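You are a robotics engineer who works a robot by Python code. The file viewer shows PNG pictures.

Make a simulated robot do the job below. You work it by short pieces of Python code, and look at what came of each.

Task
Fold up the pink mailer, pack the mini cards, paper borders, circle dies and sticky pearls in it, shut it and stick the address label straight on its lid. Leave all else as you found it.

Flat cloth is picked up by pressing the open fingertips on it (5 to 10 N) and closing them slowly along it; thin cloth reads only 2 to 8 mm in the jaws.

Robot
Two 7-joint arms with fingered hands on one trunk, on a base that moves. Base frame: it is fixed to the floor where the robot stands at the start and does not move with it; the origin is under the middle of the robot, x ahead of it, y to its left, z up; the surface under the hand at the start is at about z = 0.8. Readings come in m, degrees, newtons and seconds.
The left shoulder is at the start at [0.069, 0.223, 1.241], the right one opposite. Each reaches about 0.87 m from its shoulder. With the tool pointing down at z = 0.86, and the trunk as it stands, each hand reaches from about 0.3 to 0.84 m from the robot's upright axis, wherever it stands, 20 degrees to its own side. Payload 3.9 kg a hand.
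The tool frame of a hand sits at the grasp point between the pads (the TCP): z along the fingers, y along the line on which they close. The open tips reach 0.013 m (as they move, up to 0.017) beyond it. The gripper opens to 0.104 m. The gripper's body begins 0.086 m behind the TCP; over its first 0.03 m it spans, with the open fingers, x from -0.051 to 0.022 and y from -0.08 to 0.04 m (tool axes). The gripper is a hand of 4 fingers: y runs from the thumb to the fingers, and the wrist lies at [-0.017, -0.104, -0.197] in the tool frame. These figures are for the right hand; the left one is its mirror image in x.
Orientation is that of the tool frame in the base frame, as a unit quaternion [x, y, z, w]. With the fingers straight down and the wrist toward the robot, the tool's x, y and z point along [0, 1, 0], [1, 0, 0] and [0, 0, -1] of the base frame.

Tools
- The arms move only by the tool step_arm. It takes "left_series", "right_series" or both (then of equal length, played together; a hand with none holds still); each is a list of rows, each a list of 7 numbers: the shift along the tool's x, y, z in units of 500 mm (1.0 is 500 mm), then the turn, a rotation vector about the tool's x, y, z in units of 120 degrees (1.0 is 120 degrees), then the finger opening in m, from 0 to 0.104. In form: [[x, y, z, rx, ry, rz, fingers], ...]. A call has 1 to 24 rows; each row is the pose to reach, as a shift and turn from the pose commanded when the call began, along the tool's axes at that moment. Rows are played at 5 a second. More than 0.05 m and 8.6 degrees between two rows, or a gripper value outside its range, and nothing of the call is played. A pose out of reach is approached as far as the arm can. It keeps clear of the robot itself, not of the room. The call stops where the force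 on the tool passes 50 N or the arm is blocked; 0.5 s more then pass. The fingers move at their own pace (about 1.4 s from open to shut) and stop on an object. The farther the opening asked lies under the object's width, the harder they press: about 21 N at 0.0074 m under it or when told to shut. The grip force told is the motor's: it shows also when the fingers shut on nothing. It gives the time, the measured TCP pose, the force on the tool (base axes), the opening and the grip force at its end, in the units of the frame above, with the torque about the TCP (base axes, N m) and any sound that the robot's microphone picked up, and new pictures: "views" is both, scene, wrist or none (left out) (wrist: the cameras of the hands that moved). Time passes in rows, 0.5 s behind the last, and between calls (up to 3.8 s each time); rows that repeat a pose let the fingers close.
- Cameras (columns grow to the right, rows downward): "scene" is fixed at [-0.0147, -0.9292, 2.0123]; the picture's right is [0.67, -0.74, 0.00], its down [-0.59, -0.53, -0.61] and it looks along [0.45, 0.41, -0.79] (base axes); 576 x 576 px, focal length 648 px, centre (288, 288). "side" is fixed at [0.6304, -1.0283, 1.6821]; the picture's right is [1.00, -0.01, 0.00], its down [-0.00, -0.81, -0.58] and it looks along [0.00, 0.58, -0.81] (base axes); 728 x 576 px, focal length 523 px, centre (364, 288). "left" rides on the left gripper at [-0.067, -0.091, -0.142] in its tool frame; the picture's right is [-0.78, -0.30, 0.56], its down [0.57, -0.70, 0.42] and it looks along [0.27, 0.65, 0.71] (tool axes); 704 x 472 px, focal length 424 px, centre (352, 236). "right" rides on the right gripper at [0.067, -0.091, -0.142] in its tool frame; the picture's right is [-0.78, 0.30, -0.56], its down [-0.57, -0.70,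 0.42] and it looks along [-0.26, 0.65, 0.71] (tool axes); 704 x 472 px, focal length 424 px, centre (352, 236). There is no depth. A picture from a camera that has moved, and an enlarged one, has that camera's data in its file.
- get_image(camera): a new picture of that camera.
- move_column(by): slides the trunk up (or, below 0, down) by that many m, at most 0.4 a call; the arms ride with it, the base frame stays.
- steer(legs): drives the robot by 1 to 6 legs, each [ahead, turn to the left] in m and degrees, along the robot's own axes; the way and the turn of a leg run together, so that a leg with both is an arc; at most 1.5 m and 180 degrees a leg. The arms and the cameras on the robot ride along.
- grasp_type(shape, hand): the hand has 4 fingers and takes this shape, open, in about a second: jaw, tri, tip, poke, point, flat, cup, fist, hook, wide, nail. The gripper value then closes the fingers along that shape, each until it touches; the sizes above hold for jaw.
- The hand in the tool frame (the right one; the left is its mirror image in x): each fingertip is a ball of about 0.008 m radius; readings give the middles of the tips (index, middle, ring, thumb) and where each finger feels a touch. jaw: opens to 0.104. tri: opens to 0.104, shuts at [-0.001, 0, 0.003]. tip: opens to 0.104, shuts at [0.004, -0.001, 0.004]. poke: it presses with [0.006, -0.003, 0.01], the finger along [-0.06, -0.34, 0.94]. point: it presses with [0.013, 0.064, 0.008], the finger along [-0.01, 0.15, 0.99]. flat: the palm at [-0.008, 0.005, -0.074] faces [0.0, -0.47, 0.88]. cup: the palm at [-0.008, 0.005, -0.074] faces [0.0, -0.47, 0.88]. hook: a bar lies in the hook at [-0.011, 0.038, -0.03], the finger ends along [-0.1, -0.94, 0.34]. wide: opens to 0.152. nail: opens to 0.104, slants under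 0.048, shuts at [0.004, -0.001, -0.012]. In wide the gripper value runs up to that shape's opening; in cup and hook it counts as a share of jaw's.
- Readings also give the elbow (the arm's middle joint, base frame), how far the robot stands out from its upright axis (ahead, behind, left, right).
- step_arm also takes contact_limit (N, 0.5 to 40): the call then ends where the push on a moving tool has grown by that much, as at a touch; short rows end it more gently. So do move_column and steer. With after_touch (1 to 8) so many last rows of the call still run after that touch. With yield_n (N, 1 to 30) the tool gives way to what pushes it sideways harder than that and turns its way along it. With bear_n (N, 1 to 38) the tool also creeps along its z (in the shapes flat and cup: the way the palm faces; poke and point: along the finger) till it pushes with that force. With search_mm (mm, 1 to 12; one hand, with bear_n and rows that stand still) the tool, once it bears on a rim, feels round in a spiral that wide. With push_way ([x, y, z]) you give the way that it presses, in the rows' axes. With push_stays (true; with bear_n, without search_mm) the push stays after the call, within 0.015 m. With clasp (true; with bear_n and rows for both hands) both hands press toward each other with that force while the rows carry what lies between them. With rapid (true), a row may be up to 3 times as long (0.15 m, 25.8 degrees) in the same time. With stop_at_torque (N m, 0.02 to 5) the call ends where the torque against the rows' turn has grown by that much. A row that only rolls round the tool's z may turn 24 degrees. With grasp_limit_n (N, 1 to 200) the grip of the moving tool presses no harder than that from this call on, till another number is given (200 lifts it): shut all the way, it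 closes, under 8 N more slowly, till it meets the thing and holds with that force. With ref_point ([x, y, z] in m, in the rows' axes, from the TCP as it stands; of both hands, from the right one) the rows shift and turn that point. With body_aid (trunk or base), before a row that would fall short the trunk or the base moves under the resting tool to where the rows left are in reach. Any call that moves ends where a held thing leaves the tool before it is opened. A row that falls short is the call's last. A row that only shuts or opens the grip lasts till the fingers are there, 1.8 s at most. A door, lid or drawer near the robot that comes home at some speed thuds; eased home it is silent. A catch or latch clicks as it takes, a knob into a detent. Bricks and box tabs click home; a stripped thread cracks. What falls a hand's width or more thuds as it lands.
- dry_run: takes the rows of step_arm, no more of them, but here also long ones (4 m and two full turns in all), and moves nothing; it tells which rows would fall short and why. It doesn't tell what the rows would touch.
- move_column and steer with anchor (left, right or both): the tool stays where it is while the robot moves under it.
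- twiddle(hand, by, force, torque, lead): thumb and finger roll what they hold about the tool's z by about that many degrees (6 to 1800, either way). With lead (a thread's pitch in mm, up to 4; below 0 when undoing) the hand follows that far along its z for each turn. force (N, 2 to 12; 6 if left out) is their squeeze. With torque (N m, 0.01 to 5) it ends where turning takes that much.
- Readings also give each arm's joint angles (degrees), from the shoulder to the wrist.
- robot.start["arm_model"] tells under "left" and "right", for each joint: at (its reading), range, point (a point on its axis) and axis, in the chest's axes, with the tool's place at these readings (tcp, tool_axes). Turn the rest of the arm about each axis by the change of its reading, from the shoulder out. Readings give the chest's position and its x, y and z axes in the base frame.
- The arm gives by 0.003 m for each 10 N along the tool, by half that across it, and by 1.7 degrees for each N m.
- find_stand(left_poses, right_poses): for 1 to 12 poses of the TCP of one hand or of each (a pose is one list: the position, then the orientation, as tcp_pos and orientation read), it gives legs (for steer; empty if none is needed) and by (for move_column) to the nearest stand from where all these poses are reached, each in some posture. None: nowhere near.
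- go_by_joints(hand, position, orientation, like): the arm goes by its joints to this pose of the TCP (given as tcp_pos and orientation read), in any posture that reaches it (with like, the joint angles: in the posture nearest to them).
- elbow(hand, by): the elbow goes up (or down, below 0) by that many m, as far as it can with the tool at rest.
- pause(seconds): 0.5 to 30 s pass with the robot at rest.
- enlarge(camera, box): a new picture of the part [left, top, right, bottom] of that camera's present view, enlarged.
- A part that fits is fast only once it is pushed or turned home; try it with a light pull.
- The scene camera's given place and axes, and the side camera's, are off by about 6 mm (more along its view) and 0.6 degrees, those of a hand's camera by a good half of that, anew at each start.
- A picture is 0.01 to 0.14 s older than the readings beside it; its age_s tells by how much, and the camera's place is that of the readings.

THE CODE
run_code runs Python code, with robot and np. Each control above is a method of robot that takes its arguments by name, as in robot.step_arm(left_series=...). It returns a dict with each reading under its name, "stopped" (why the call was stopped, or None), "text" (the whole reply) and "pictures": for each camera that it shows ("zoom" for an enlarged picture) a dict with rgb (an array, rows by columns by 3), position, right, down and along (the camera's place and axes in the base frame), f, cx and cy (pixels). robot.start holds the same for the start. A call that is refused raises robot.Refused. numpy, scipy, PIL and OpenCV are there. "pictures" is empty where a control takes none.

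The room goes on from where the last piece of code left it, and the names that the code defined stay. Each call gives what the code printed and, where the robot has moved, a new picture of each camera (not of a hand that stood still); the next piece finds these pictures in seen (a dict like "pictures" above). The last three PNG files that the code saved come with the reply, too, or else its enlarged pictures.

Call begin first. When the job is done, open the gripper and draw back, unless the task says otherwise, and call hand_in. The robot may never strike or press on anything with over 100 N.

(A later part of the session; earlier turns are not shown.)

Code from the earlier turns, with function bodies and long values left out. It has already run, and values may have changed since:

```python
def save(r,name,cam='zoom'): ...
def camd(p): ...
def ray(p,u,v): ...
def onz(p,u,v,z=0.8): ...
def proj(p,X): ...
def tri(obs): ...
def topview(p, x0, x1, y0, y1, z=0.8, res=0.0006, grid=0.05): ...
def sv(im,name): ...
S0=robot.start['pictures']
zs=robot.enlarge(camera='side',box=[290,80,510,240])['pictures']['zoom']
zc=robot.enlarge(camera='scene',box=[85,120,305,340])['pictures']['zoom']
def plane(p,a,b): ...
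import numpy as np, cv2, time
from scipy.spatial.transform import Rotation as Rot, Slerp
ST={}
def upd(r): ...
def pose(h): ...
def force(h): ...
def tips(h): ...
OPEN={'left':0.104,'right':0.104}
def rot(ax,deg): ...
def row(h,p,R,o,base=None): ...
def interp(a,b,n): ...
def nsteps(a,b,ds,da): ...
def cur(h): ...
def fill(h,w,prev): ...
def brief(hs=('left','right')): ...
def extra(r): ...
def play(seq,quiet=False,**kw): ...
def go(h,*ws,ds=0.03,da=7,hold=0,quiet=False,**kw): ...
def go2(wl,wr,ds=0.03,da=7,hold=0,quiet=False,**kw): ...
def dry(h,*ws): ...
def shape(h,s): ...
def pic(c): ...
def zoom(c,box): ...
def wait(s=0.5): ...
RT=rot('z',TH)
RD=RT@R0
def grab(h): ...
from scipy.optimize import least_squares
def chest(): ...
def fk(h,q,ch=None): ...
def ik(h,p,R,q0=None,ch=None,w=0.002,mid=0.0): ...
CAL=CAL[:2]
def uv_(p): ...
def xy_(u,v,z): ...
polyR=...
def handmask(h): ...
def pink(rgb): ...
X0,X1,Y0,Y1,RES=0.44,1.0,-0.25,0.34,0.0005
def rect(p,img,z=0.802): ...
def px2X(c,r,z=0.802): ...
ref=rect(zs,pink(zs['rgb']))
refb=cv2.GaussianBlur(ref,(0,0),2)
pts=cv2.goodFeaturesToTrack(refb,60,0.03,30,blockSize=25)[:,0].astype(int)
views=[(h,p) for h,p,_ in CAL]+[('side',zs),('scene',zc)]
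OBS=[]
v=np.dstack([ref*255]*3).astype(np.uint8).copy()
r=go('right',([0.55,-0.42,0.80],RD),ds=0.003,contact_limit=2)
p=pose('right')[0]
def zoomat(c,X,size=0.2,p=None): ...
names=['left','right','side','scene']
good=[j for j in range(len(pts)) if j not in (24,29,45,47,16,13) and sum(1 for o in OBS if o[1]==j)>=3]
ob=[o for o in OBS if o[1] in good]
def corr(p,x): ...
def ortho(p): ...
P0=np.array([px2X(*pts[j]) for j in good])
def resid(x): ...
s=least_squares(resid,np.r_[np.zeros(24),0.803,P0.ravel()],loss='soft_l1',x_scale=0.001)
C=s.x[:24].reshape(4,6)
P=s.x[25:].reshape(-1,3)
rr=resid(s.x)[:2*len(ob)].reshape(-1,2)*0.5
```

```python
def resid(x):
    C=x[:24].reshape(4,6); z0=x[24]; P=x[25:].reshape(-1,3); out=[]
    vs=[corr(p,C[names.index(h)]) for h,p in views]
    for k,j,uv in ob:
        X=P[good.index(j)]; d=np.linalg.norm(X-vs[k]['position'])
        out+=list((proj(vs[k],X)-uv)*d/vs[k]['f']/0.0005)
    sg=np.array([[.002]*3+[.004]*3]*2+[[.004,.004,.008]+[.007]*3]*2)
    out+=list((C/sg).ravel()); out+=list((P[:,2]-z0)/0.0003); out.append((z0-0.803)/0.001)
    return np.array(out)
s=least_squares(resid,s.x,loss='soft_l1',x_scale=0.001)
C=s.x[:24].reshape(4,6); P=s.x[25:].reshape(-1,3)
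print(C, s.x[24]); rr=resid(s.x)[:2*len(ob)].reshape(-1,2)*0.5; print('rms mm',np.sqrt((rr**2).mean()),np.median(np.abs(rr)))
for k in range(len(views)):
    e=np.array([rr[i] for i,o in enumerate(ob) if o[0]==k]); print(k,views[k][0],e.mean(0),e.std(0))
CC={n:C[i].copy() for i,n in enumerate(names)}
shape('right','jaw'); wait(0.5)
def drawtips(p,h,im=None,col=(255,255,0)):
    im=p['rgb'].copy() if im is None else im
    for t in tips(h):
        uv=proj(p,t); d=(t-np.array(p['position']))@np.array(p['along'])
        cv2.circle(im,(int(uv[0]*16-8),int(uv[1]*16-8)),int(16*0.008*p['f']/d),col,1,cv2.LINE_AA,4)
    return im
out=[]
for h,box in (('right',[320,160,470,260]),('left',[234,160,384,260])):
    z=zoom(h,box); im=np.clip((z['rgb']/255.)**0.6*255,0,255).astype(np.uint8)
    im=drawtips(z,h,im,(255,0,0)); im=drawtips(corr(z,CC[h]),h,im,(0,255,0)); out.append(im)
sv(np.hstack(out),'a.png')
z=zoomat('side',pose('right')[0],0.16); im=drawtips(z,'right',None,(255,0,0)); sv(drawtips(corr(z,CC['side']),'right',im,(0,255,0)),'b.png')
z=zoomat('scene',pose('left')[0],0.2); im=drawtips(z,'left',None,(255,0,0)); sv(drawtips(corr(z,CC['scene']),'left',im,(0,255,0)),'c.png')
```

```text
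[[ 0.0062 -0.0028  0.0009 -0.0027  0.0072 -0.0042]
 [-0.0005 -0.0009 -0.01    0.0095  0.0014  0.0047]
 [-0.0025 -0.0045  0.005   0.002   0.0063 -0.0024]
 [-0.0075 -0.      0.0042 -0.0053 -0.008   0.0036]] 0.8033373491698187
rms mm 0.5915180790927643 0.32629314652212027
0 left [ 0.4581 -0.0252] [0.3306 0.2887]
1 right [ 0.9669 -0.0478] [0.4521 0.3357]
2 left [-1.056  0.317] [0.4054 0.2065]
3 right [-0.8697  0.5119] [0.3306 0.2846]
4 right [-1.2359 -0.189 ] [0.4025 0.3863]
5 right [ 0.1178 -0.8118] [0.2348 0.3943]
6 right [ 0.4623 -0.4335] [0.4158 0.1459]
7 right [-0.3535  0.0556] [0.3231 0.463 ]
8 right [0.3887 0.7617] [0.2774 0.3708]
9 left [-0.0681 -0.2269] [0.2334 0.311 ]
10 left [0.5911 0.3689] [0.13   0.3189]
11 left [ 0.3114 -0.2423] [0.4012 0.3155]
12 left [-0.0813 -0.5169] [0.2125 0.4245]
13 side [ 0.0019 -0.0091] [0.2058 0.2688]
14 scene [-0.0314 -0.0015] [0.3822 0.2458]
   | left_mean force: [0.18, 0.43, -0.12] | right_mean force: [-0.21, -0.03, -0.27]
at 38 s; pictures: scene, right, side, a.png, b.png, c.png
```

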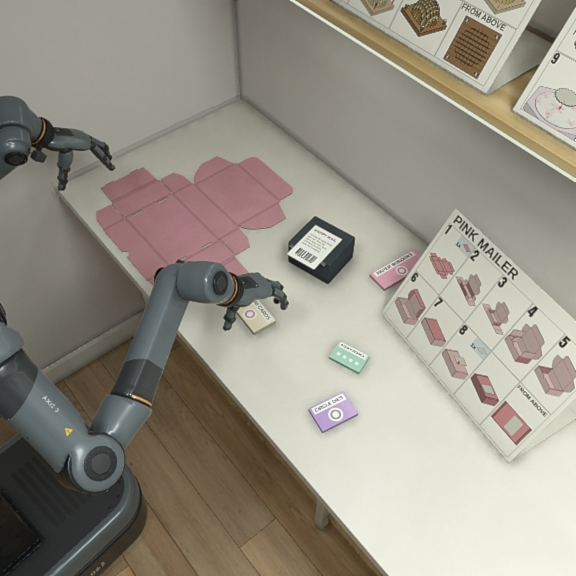

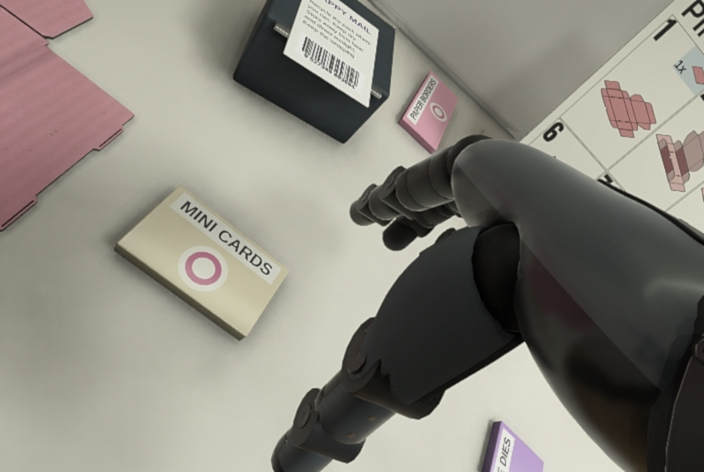

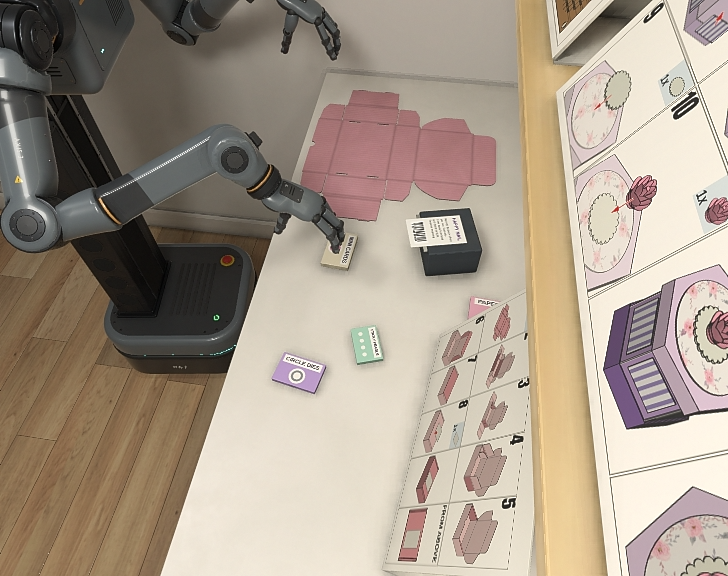

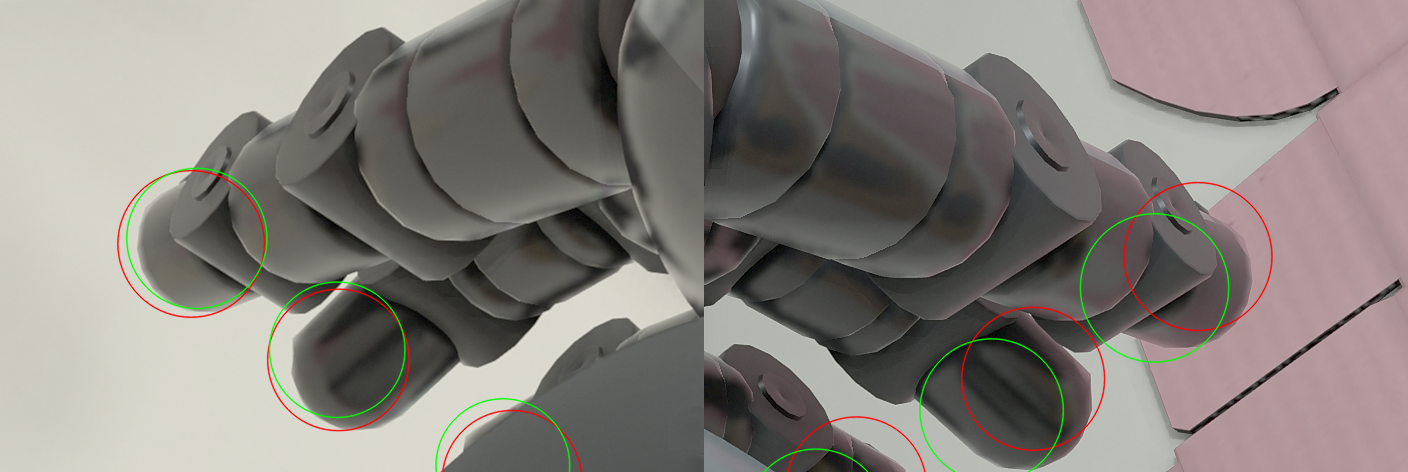

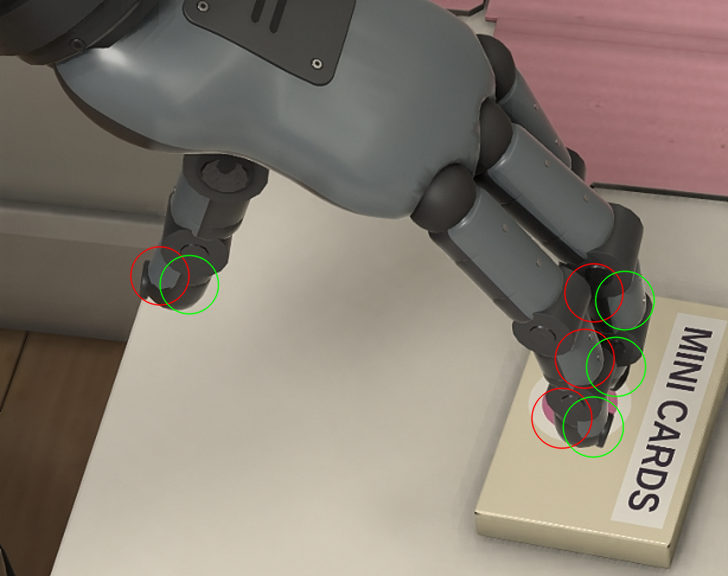

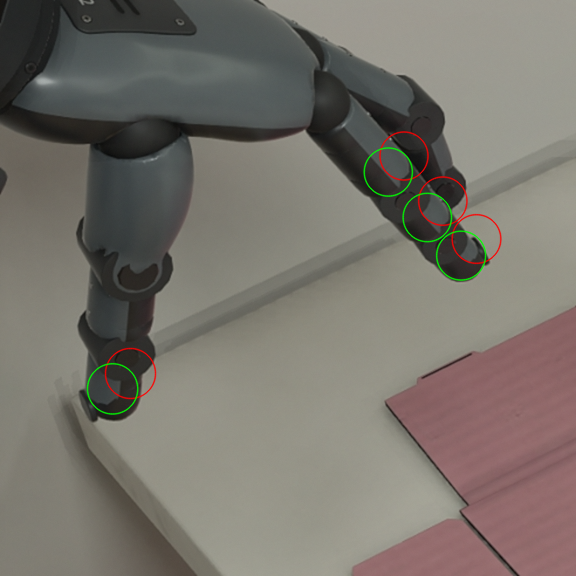

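```python
zr=zoom('right',[320,160,470,260]); zl=zoom('left',[234,160,384,260]); zsd=zoomat('side',pose('right')[0],0.16); zsc=zoomat('scene',pose('left')[0],0.2)
TR,TL=tips('right'),tips('left')
FT=[('right',zr,TR[0],(200,243)),('right',zr,TR[1],(357,365)),('left',zl,TL[0],(1190-704,286)),('left',zl,TL[1],(1027-704,404)),
    ('side',zsd,TR[3],(177,282)),('side',zsd,TR[2],(587,423)),('scene',zsc,TL[3],(113,392)),('scene',zsc,TL[0],(460,255))]
nv=len(CAL)
def resid2(x):
    C=x[:24].reshape(4,6); z0=x[24]; V=x[25:25+6*nv].reshape(nv,6); P=x[25+6*nv:].reshape(-1,3); out=[]
    vs=[corr(p,C[names.index(h)]+(V[k] if k<nv else 0)) for k,(h,p) in enumerate(views)]
    for k in range(len(views)):
        o=OBK[k]; X=P[o[0]]; d=np.linalg.norm(X-vs[k]['position'],axis=1)
        out+=list(((proj(vs[k],X)-o[1])*d[:,None]/vs[k]['f']/0.0004).ravel())
    for h,p,X,uv in FT:
        q=corr(p,C[names.index(h)]); d=np.linalg.norm(X-q['position']); out+=list((proj(q,X)-uv)*d/q['f']/0.0008)
    sg=np.array([[.003,.003,.005]+[.006]*3]*2+[[.005,.005,.010]+[.01]*3]*2)
    out+=list((C/sg).ravel()); out+=list((P[:,2]-z0)/0.0003); out.append((z0-0.803)/0.001)
    out+=list((V/np.array([.0005]*3+[.0015]*3)).ravel())
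    return np.array(out)
OBK=[(np.array([good.index(o[1]) for o in ob if o[0]==k]),np.array([o[2] for o in ob if o[0]==k])) for k in range(len(views))]
s2=least_squares(resid2,np.r_[s.x[:25],np.zeros(6*nv),s.x[25:]],x_scale=0.001)
C=s2.x[:24].reshape(4,6); P=s2.x[25+6*nv:].reshape(-1,3); print(C,s2.x[24])
rr=resid2(s2.x); print(rr[:2*len(ob)].std()*0.4, rr[2*len(ob):2*len(ob)+16].reshape(-1,2)*0.8)
CC={n:C[i].copy() for i,n in enumerate(names)}
lib3=r'''
def pic(c): 
    p=corr(robot.get_image(camera=c)['pictures'][c],CC[c]); return p
def zoom(c,box): return corr(robot.enlarge(camera=c,box=[int(b) for b in box])['pictures']['zoom'],CC[c])
def tview(p,u0,u1,v0,v1,z=0.803,res=0.0005,grid=0.05):
    H=int((u1-u0)/res); W=int((v1-v0)/res)
    xs=u1-(np.arange(H)+.5)*res; ys=v1-(np.arange(W)+.5)*res
    X=np.stack(list(np.meshgrid(xs,ys,indexing='ij'))+[np.full((H,W),z)],-1)@RT.T
    uv=proj(p,X).astype(np.float32); c=camd(p); uv[((X-c['pos'])@c['R'][2])<0.02]=-100
    im=cv2.remap(np.ascontiguousarray(p['rgb']),uv[...,0]-.5,uv[...,1]-.5,cv2.INTER_CUBIC)
    if grid:
        for x in np.arange(np.ceil(u0/grid)*grid,u1,grid):
            r_=int((u1-x)/res); cv2.putText(im,'%.2f'%x,(2,r_+4),0,0.4,(0,0,255),1)
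            for y in np.arange(np.ceil(v0/grid)*grid,v1,grid):
                c_=int((v1-y)/res); cv2.drawMarker(im,(c_,r_),(0,0,255),cv2.MARKER_CROSS,5,1)
        for y in np.arange(np.ceil(v0/grid)*grid,v1,grid):
            c_=int((v1-y)/res); cv2.putText(im,'%.2f'%y,(c_-15,12),0,0.4,(0,0,255),1)
    return im
'''
exec(lib3)
sv(tview(corr(zs,CC['side']),0.44,1.0,-0.15,0.45,res=0.0005),'a.png')
```

```text
[[ 0.002  -0.0019  0.0021 -0.0032  0.0011 -0.0012]
 [-0.0002 -0.0005 -0.0078  0.0042  0.0046  0.0046]
 [ 0.0007 -0.002   0.0069 -0.0003  0.0073 -0.0012]
 [-0.0012  0.001   0.0038 -0.0066 -0.0046  0.0044]] 0.8023837192152014
0.21047814885103322 [[ 0.1829  0.1466]
 [-1.5919 -0.9638]
 [-0.9367 -0.6846]
 [-1.2726 -0.1441]
 [ 1.0082  0.2842]
 [-0.643   0.7129]
 [-0.3188 -0.204 ]
 [ 0.1267  1.2435]]
at 38 s; pictures: a.png
```

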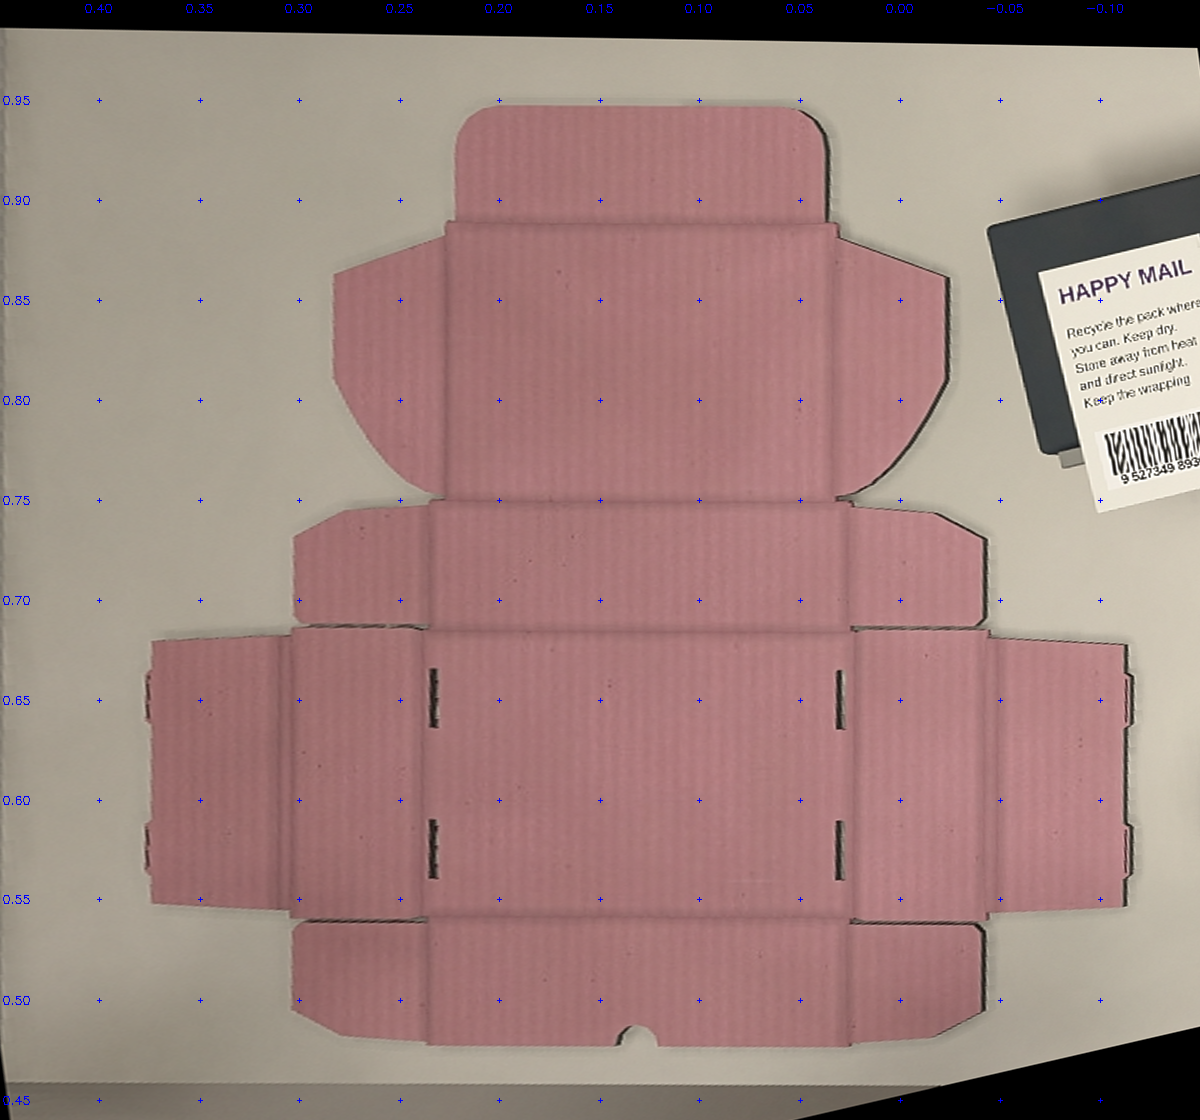

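```python
go('right',([0.40,-0.42,0.95],RD),quiet=True)
pL=np.array([0.56,-0.02,1.0]); d=pL-np.array(S0['side']['position']); d/=np.linalg.norm(d)
yv=np.array([1.,0,0]); yv-=d*(yv@d); yv/=np.linalg.norm(yv)
RS=np.array([d,yv,np.cross(d,yv)]).T
print(RS); q,e1,e2,pp=ik('left',pL,RS,mid=0.1); print(q,e1,e2,uv_(pp[3]))
dry('left',(pL,RS))
```

```text
[[-0.0577  0.9983  0.    ]
 [ 0.8269  0.0478 -0.5603]
 [-0.5594 -0.0323 -0.8283]]
[ 17.8211   4.7189 -26.4143 114.6079  12.3622 -79.683   53.108 ] 2.9612402872332253e-06 0.0004189560576116493 [0.1518 0.2511 0.9737]
dry left every row is in reach
left fingertips at the last pose, as now bent (base frame): [[0.619, -0.029, 1.002], [0.619, -0.011, 0.988], [0.618, 0.011, 0.978], [0.5, -0.024, 1.001]]
at 40 s; pictures: scene, right, side
```

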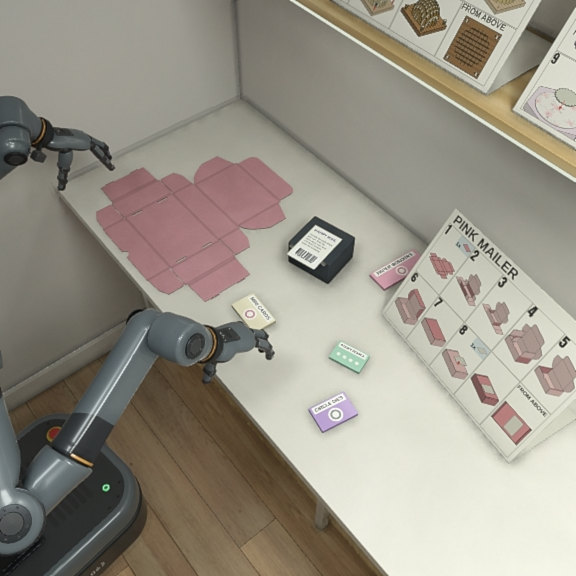

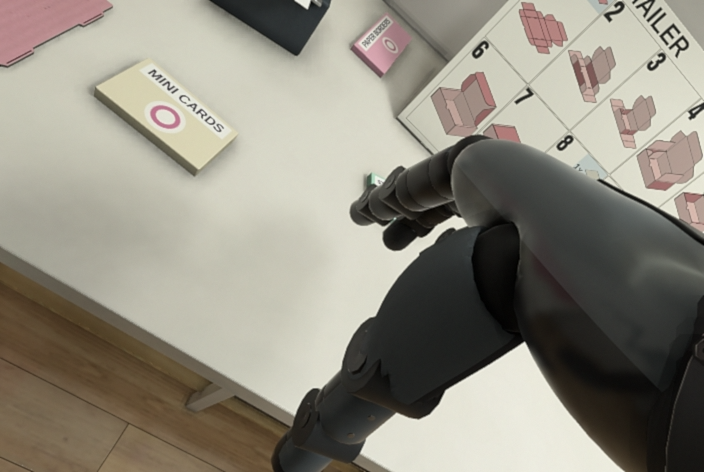

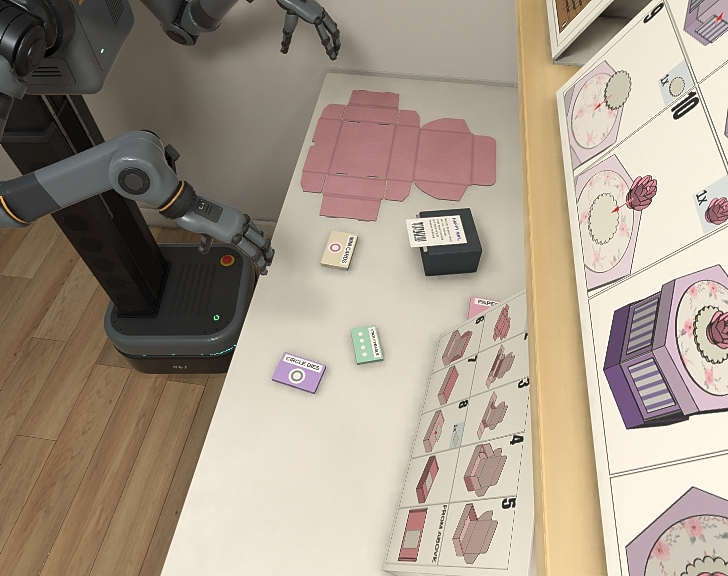

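```python
go('left',(pL,RS)); wait(0.5)
def profile(h,label,cam='side',x=-0.006,res=0.0004,y0=-0.09,y1=0.12,z0=-0.14,z1=0.03):
    p,R=pose(h); z=zoomat(cam,p+R@np.array([0,(y0+y1)/2,(z0+z1)/2]),max(z1-z0,(y1-y0)*0.8)*1.15)
    ys=np.arange(y0,y1,res); zs_=np.arange(z0,z1,res)
    Z,Y=np.meshgrid(zs_,ys,indexing='ij'); X=p+np.stack([np.full_like(Y,x),Y,Z],-1)@R.T
    uv=proj(z,X).astype(np.float32); im=cv2.remap(z['rgb'],uv[...,0]-.5,uv[...,1]-.5,cv2.INTER_CUBIC)
    im=np.clip((im/255.)**0.7*255,0,255).astype(np.uint8)
    for y in np.arange(-0.08,y1,0.02):
        for zz in np.arange(-0.12,z1,0.02):
            cv2.drawMarker(im,(int((y-y0)/res),int((zz-z0)/res)),(0,0,255) if abs(y)+abs(zz)>1e-6 else (255,0,0),cv2.MARKER_CROSS,5 if abs(y)+abs(zz)>1e-6 else 12,1)
    for t in ST[h+'_fingertips']: cv2.circle(im,(int((t[1]-y0)/res),int((t[2]-z0)/res)),2,(255,255,0),-1)
    cv2.putText(im,label,(5,18),0,0.6,(255,0,0),2); return im
HS={}; ims=[]
def grip(h,o,n=2,**kw):
    p,R=pose(h); r=upd(robot.step_arm(**{h+'_series':[[0,0,0,0,0,0,o]]*n},**kw)); OPEN[h]=o; return r
for sh,os_ in (('jaw',[0.104,0.05,0.0]),('nail',[0.104,0.06,0.045,0.02,0.0]),('tip',[0.04])):
    shape('left',sh)
    for o in os_:
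        grip('left',o,4); HS[(sh,o)]=np.array(ST['left_fingertips']); print(sh,o,ST['left_opening'],ST['left_fingertips']); ims.append(profile('left','%s %.3f'%(sh,o)))
sv(np.vstack([np.hstack(ims[i:i+3]) for i in range(0,9,3)]),'a.png')
ims=[]
for sh in ('poke','point','flat','hook','fist','tri'):
    shape('left',sh); wait(0.5); HS[(sh,None)]=np.array(ST['left_fingertips']); print(sh,ST['left_opening'],ST['left_fingertips']); ims.append(profile('left',sh))
sv(np.vstack([np.hstack(ims[i:i+3]) for i in range(0,6,3)]),'b.png')
```

```text
| left joints allow a turn about the tool's z of: [230.0, -50.0]
left p [ 0.5591 -0.0214  0.9983] F [-1.4, -0.3, -0.1] T [0.01, -0.01, 0.03] op 0.1037 gf 0.0 elb [0.1995, 0.2598, 0.9808]
   | left_mean force: [-0.31, -0.05, 0.03] | right_mean force: [0.76, -0.09, 0.28]
jaw 0.104 0.1037 [[-0.0126, 0.0587, 0.0029], [0.0115, 0.0598, 0.0035], [0.0356, 0.0598, 0.0001], [-0.0001, -0.0597, 0.0004]]
jaw 0.05 0.0495 [[-0.0099, 0.0334, 0.0039], [0.0117, 0.0335, 0.0038], [0.0324, 0.0327, 0.0001], [0.0001, -0.0329, 0.0027]]
jaw 0.0 0.0001 [[-0.0073, 0.0038, 0.0039], [0.0118, 0.0034, 0.0033], [0.0302, 0.0039, 0.0011], [0.001, -0.0025, 0.0015]]
nail 0.104 0.0919 [[-0.0113, 0.0574, 0.0026], [0.0107, -0.0029, -0.0454], [0.0306, -0.0076, -0.0538], [0.0, -0.0601, 0.0005]]
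nail 0.06 0.0598 [[-0.0101, 0.037, -0.0041], [0.011, -0.0042, -0.0465], [0.0306, -0.0076, -0.0538], [0.0002, -0.0389, -0.0058]]
nail 0.045 0.0452 [[-0.0107, 0.0291, -0.0121], [0.011, -0.0042, -0.0465], [0.0306, -0.0076, -0.0538], [-0.0009, -0.0307, -0.0121]]
nail 0.02 0.0212 [[-0.0088, 0.0169, -0.0116], [0.011, -0.0042, -0.0465], [0.0306, -0.0076, -0.0538], [-0.0009, -0.0191, -0.0138]]
nail 0.0 0.0 [[-0.008, 0.0015, -0.0126], [0.0107, -0.0026, -0.0506], [0.0293, -0.0059, -0.0585], [0.0014, -0.0044, -0.0141]]
tip 0.04 0.0407 [[-0.009, 0.0276, 0.004], [0.0111, -0.004, -0.0454], [0.0298, -0.0068, -0.0542], [0.0002, -0.0291, 0.0031]]
   | left_mean force: [-0.21, -0.1, -0.18] | right_mean force: [-0.31, -0.14, 0.34]
poke 0.0002 [[-0.0071, 0.0014, 0.0037], [0.0105, -0.0025, -0.0457], [0.0298, -0.0074, -0.0537], [-0.0076, -0.0039, -0.04]]
   | left_mean force: [-0.06, 0.12, 0.0] | right_mean force: [-0.38, -0.19, 0.36]
point 0.0959 [[-0.0127, 0.0621, 0.0], [0.0112, -0.0072, -0.056], [0.0304, -0.0102, -0.0604], [-0.0187, 0.0299, -0.0263]]
   | left_mean force: [-0.24, 0.24, -0.21] | right_mean force: [0.07, -0.29, 0.43]
flat 0.0 [[-0.0163, 0.0918, -0.0203], [0.0106, 0.1049, -0.0185], [0.039, 0.0973, -0.0223], [-0.0409, 0.0564, -0.047]]
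   | left_mean force: [0.26, 0.04, 0.35] | right_mean force: [-0.11, 0.45, -0.01]
hook 0.0399 [[-0.01, 0.0336, -0.0162], [0.0111, 0.0383, -0.0099], [0.0331, 0.0324, -0.0146], [-0.0496, 0.0477, -0.0412]]
   | left_mean force: [0.28, 0.12, -0.01] | right_mean force: [0.49, -0.5, -0.16]
fist 0.0 [[-0.0081, -0.0049, -0.0542], [0.0111, -0.0073, -0.0559], [0.0302, -0.009, -0.0613], [-0.0216, 0.0167, -0.0201]]
   | left_mean force: [-0.35, -0.02, -0.03] | right_mean force: [-0.17, -0.16, 0.0]
tri 0.1014 [[-0.0121, 0.0594, 0.0024], [0.0111, 0.0594, 0.004], [0.0299, -0.0069, -0.0541], [0.0002, -0.0599, 0.0011]]
at 72 s; pictures: scene, left, side, a.png, b.png
```

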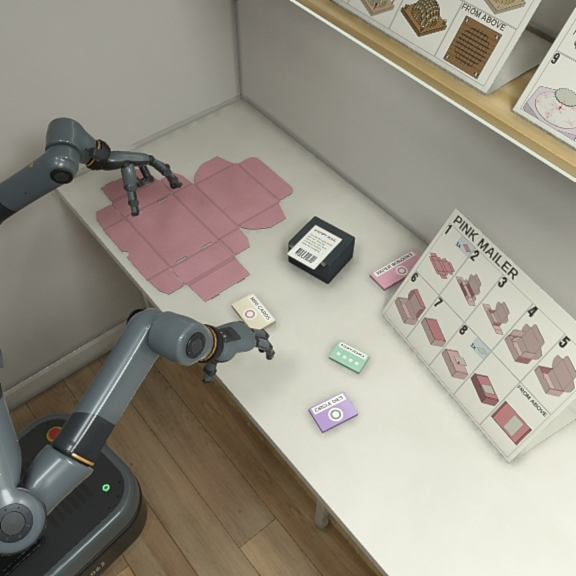

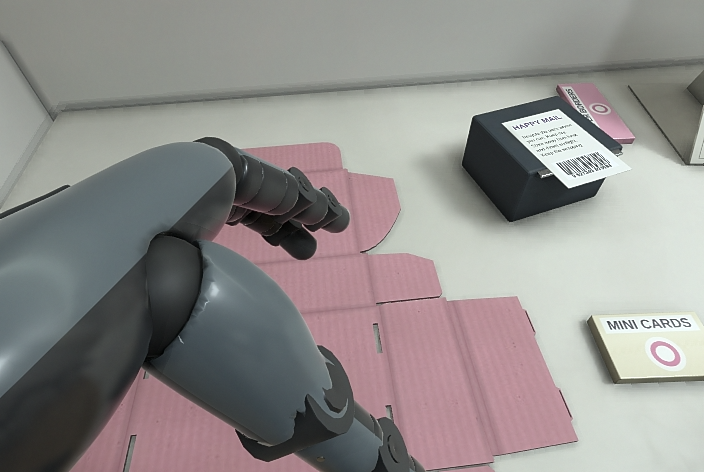

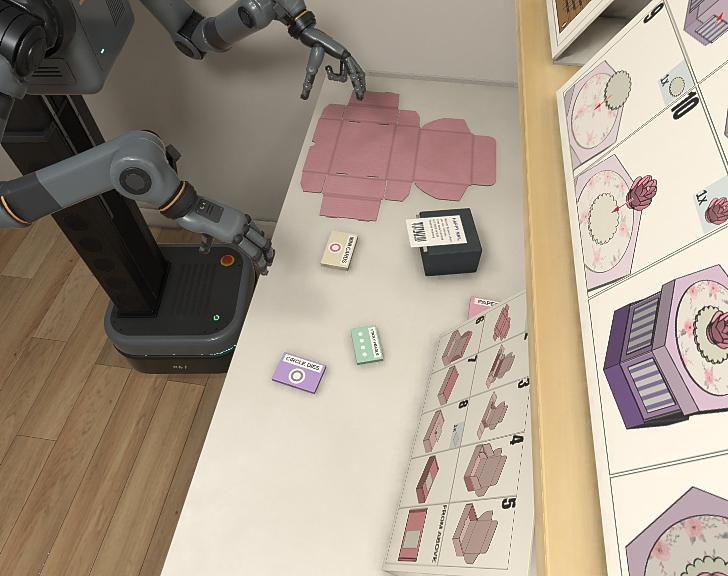

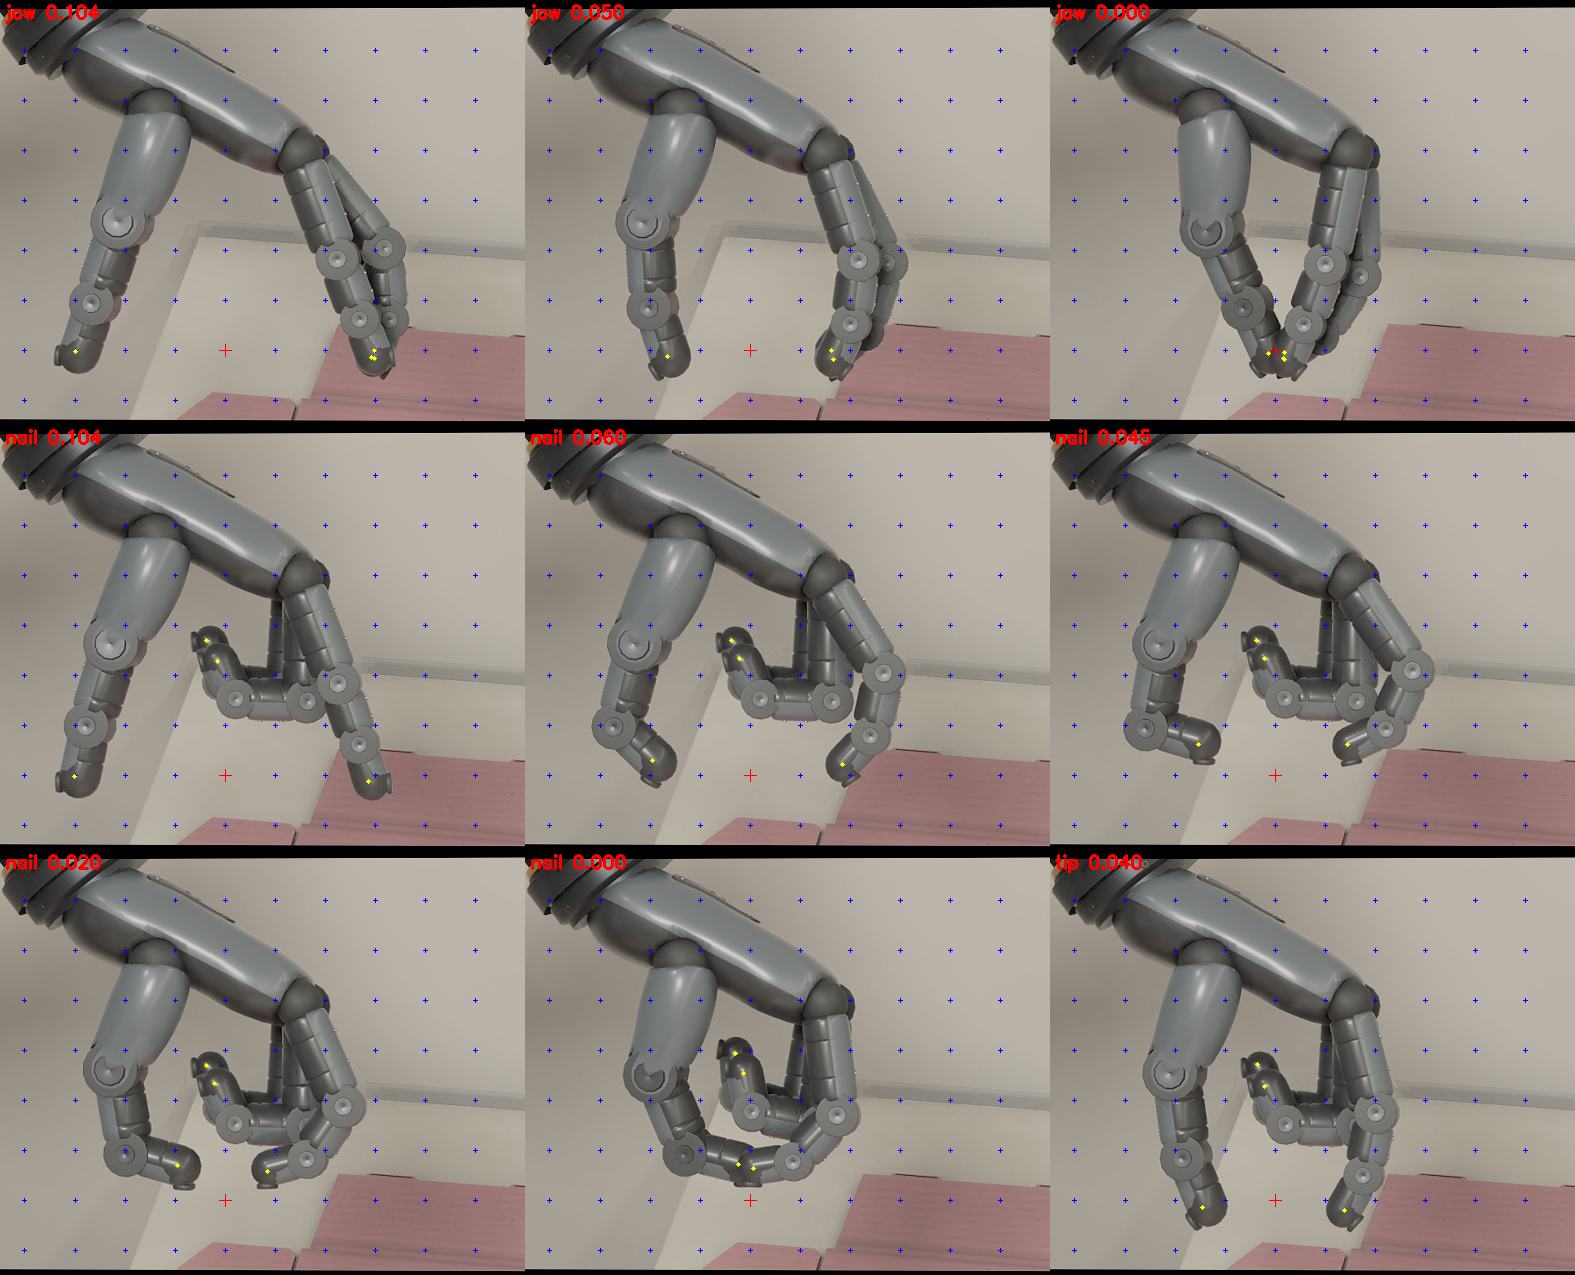

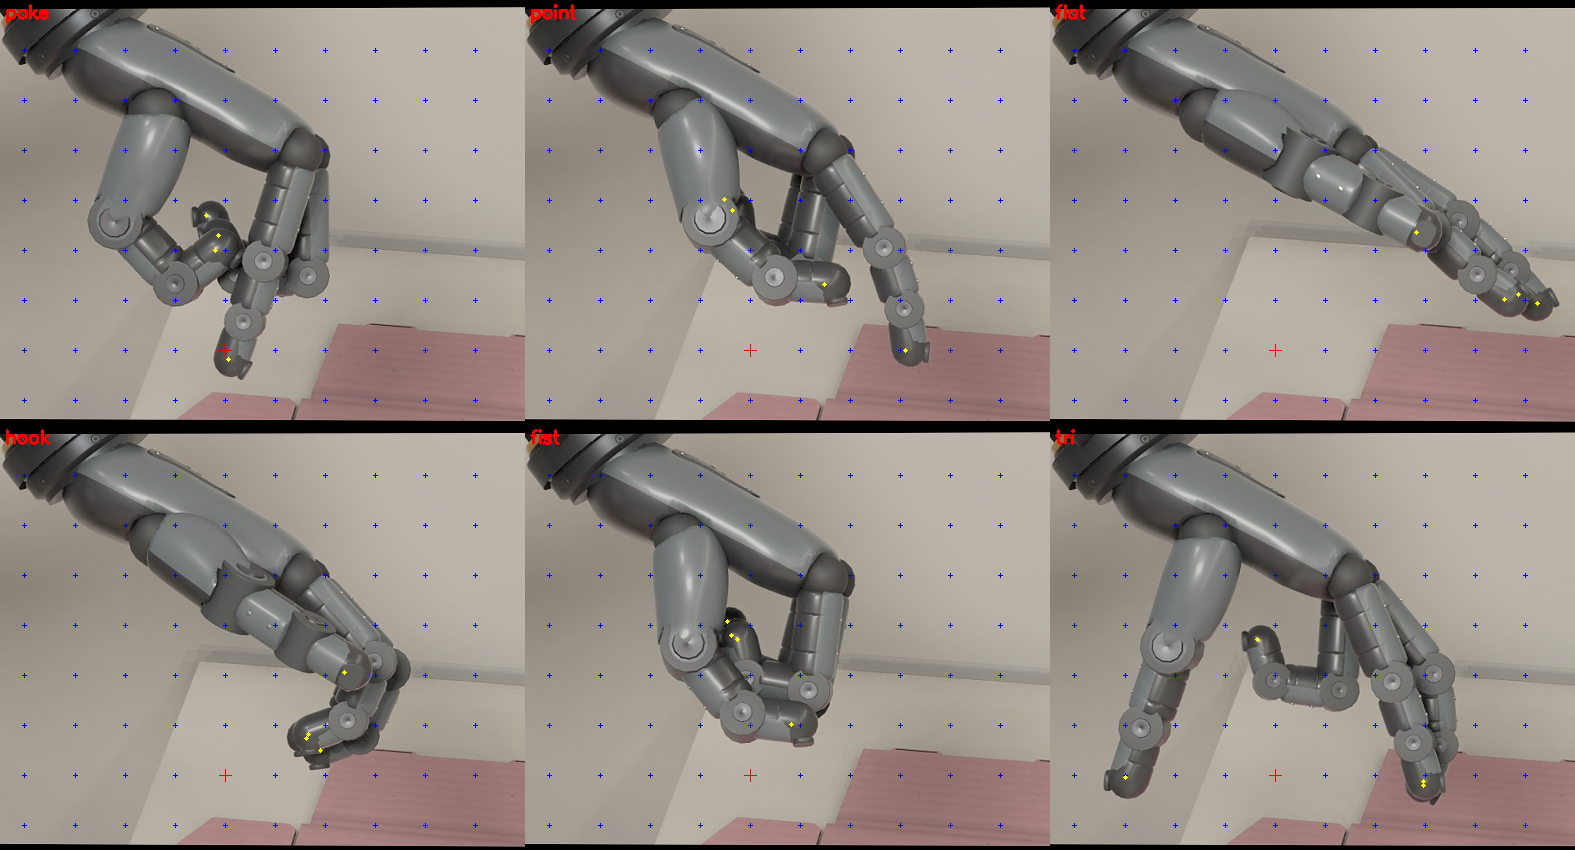

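```python
shape('left','jaw')
go2([([0.48,0.08,1.0],RD)],[([0.45,-0.28,1.0],RD)],quiet=True)
r=upd(robot.steer(legs=[[0,-50],[0.11,0],[0,50]])); extra(r)
print(ST['robot x, y, heading'],ST['stands out']); brief()
```

```text
[0.0685, -0.0769, 0.5] [0.559, 0.241, 0.411, 0.502]
left p [0.5487 0.0078 1.0013] F [-0.3, -0.3, -0.1] T [0.0, 0.0, -0.01] op 0.1011 gf 0.1 elb [0.2642, 0.259, 1.0016]
right p [ 0.5222 -0.3501  1.0017] F [-0.2, 0.4, -0.9] T [0.0, 0.01, -0.01] op 0.0994 gf 0.1 elb [0.1496, -0.5033, 1.0272]
at 80 s; pictures: scene, right, left, side
```

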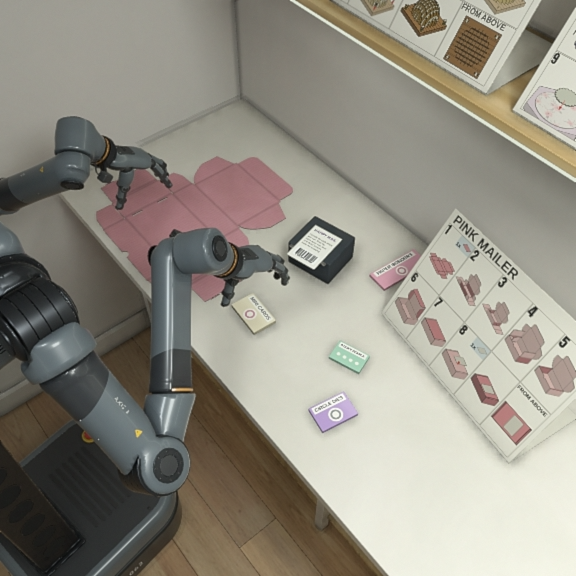

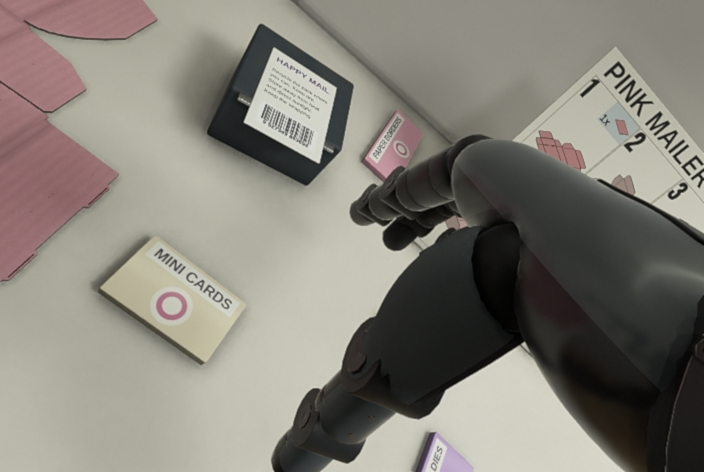

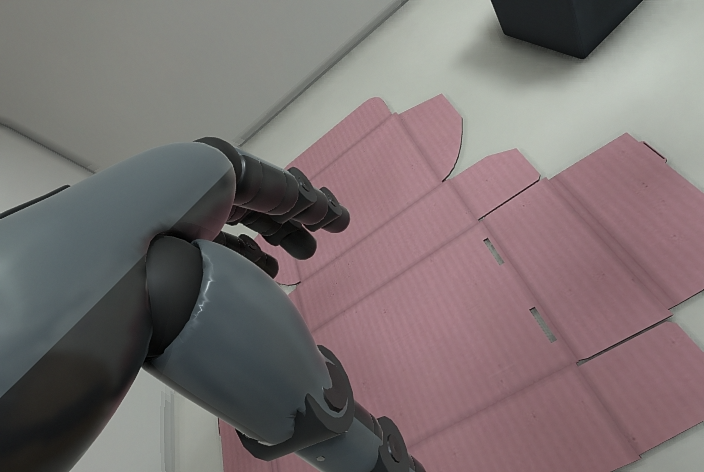

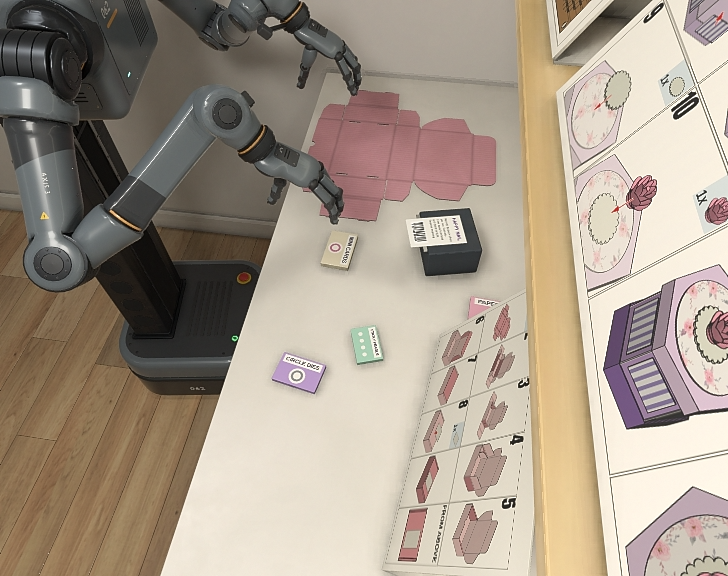

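```python
lib4=r'''
def T(u,v,z): return RT@np.array([u,v,z],float)
BX=dict(u=0.6125,v=0.1313,yaw=0.,F=0.,B=0.,L=0.,T=0.,eFL=0.,eFR=0.,eBL=0.,eBR=0.,wL=0.,wR=0.,sL=0.,sR=0.,tL=0.,tR=0.,iL=0.,iR=0.,z=0.8012,rx=0.,ry=0.)
def Rbox(b=None):
    b=b or BX; return RT@rot('z',b['yaw'])@rot('y',b['ry'])@rot('x',b['rx'])
def Bp(a,bb,z,b=None):
    b=b or BX; return T(b['u'],b['v'],0)+RT@rot('z',b['yaw'])@np.array([a,bb,z])
def toB(p,b=None):
    b=b or BX; return (np.asarray(p)-T(b['u'],b['v'],0))@(RT@rot('z',b['yaw']))
def panels(b=None):
    b=b or BX; O=T(b['u'],b['v'],b['z']); Rb=Rbox(b); A,Bv,Z=Rb.T
    out={}
    def child(name,o,d,n,w,ang,poly):
        c,s=np.cos(np.radians(ang)),np.sin(np.radians(ang)); d2=c*d+s*n; n2=-s*d+c*n
        out[name]=dict(o=o,d=d2,n=n2,w=w,poly=np.array(poly),P=np.array([o+x*d2+y*w for x,y in poly])); return d2,n2
    rc=lambda L,h:[(0,-h),(L,-h),(L,h),(0,h)]
    child('floor',O-0.072*A,A,Z,Bv,0,rc(0.144,0.1085))
    ear=[(0,0.002),(0.063,0.002),(0.067,0.006),(0.067,0.045),(0.042,0.058),(0,0.0615)]
    for k,sg,H in (('F',-1,0.0635),('B',1,0.065)):
        o=O+sg*0.072*A; d,n=child(k,o,sg*A,Z,Bv,b[k],rc(H,0.105))
        for s,sn in (('L',1),('R',-1)): child('e'+k+s,o+sn*0.105*Bv,sn*Bv,n,d,b['e'+k+s],ear)
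    o=o+0.065*d; d,n=child('L',o,d,n,Bv,b['L'],rc(0.139,0.097))
    wing=[(0,0.002),(0.018,0.009),(0.038,0.029),(0.056,0.061),(0.056,0.113),(0,0.132)]
    for s,sn in (('L',1),('R',-1)): child('w'+s,o+sn*0.097*Bv,sn*Bv,n,d,b['w'+s],wing)
    child('T',o+0.139*d,d,n,Bv,b['T'],[(0,-.092),(.04,-.092),(.053,-.086),(.059,-.072),(.059,.072),(.053,.086),(.04,.092),(0,.092)])
    for s,sn in (('L',1),('R',-1)):
        o=O+sn*0.1085*Bv; d,n=child('s'+s,o,sn*Bv,Z,A,b['s'+s],rc(0.064,0.072))
        o=o+0.064*d; d,n=child('t'+s,o,d,n,A,b['t'+s],rc(0.0065,0.069))
        o=o+0.0065*d; child('i'+s,o,d,n,A,b['i'+s],[(0,-.069),(.0635,-.0655),(.0635,-.051),(.0665,-.05),(.0665,-.026),(.0635,-.025),(.0635,.025),(.0665,.026),(.0665,.05),(.0635,.051),(.0635,.0655),(0,.069)])
        for a0 in (-0.038,0.038):
            out['slot%s%d'%(s,a0>0)]=dict(P=np.array([O+(a0+x)*A+sn*y*Bv for x,y in((-.0145,.099),(.0145,.099),(.0145,.103),(-.0145,.103))]))
    return out
def draw(p,b=None,im=None,col=(0,255,255),gamma=1.0,only=None):
    im=np.ascontiguousarray(np.clip((p['rgb']/255.)**gamma*255,0,255).astype(np.uint8)) if im is None else im
    c=camd(p)
    for k,v in panels(b).items():
        if only and k not in only: continue
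        P=v['P']
        for i in range(len(P)):
            a,e=P[i],P[(i+1)%len(P)]
            if min((a-c['pos'])@c['R'][2],(e-c['pos'])@c['R'][2])<0.02: continue
            q=(proj(p,np.array([a,e]))-.5)*16
            if np.abs(q).max()<1e6: cv2.line(im,tuple(int(x) for x in q[0]),tuple(int(x) for x in q[1]),col,1,cv2.LINE_AA,4)
    return im
def fitb(keys,obs,b=None,apply=True):
    """obs: (pic,panel,(x,y) in panel or corner index,(col,row))"""
    b=dict(b or BX); sc=np.array([0.001 if k in('u','v','z') else 1. for k in keys])
    def f(x):
        bb=dict(b); bb.update(zip(keys,x*sc)); PP=panels(bb); out=[]
        for p,k,c,uv in obs:
            X=PP[k]['P'][c] if isinstance(c,int) else PP[k]['o']+c[0]*PP[k]['d']+c[1]*PP[k]['w']
            out+=list((proj(p,X)-uv)*np.linalg.norm(X-p['position'])/p['f']*1000)
        return np.array(out)
    s=least_squares(f,np.array([b[k] for k in keys])/sc); b.update(zip(keys,map(float,s.x*sc)))
    print({k:round(b[k],4) for k in keys},'res mm',np.round(s.fun,1))
    if apply: BX.update(b)
    return b
def look(cams=('side','scene'),size=0.45,c=None,over=True,names='abc'):
    global LK
    LK={}; c=Bp(0.03,0,0.85) if c is None else c
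    for cam,n in zip(cams,names):
        p=zoomat(cam,c,size) if cam in('side','scene') else pic(cam); LK[cam]=p
        sv(draw(p) if over else p['rgb'],n+'.png')
'''
exec(lib4)
wait(0.5)
look(('side','left','right'))
```

```text
| left_mean force: [0.0, -0.21, -0.18] | right_mean force: [-0.07, 0.06, 0.23]
at 81 s; pictures: scene, side, a.png, b.png, c.png
```

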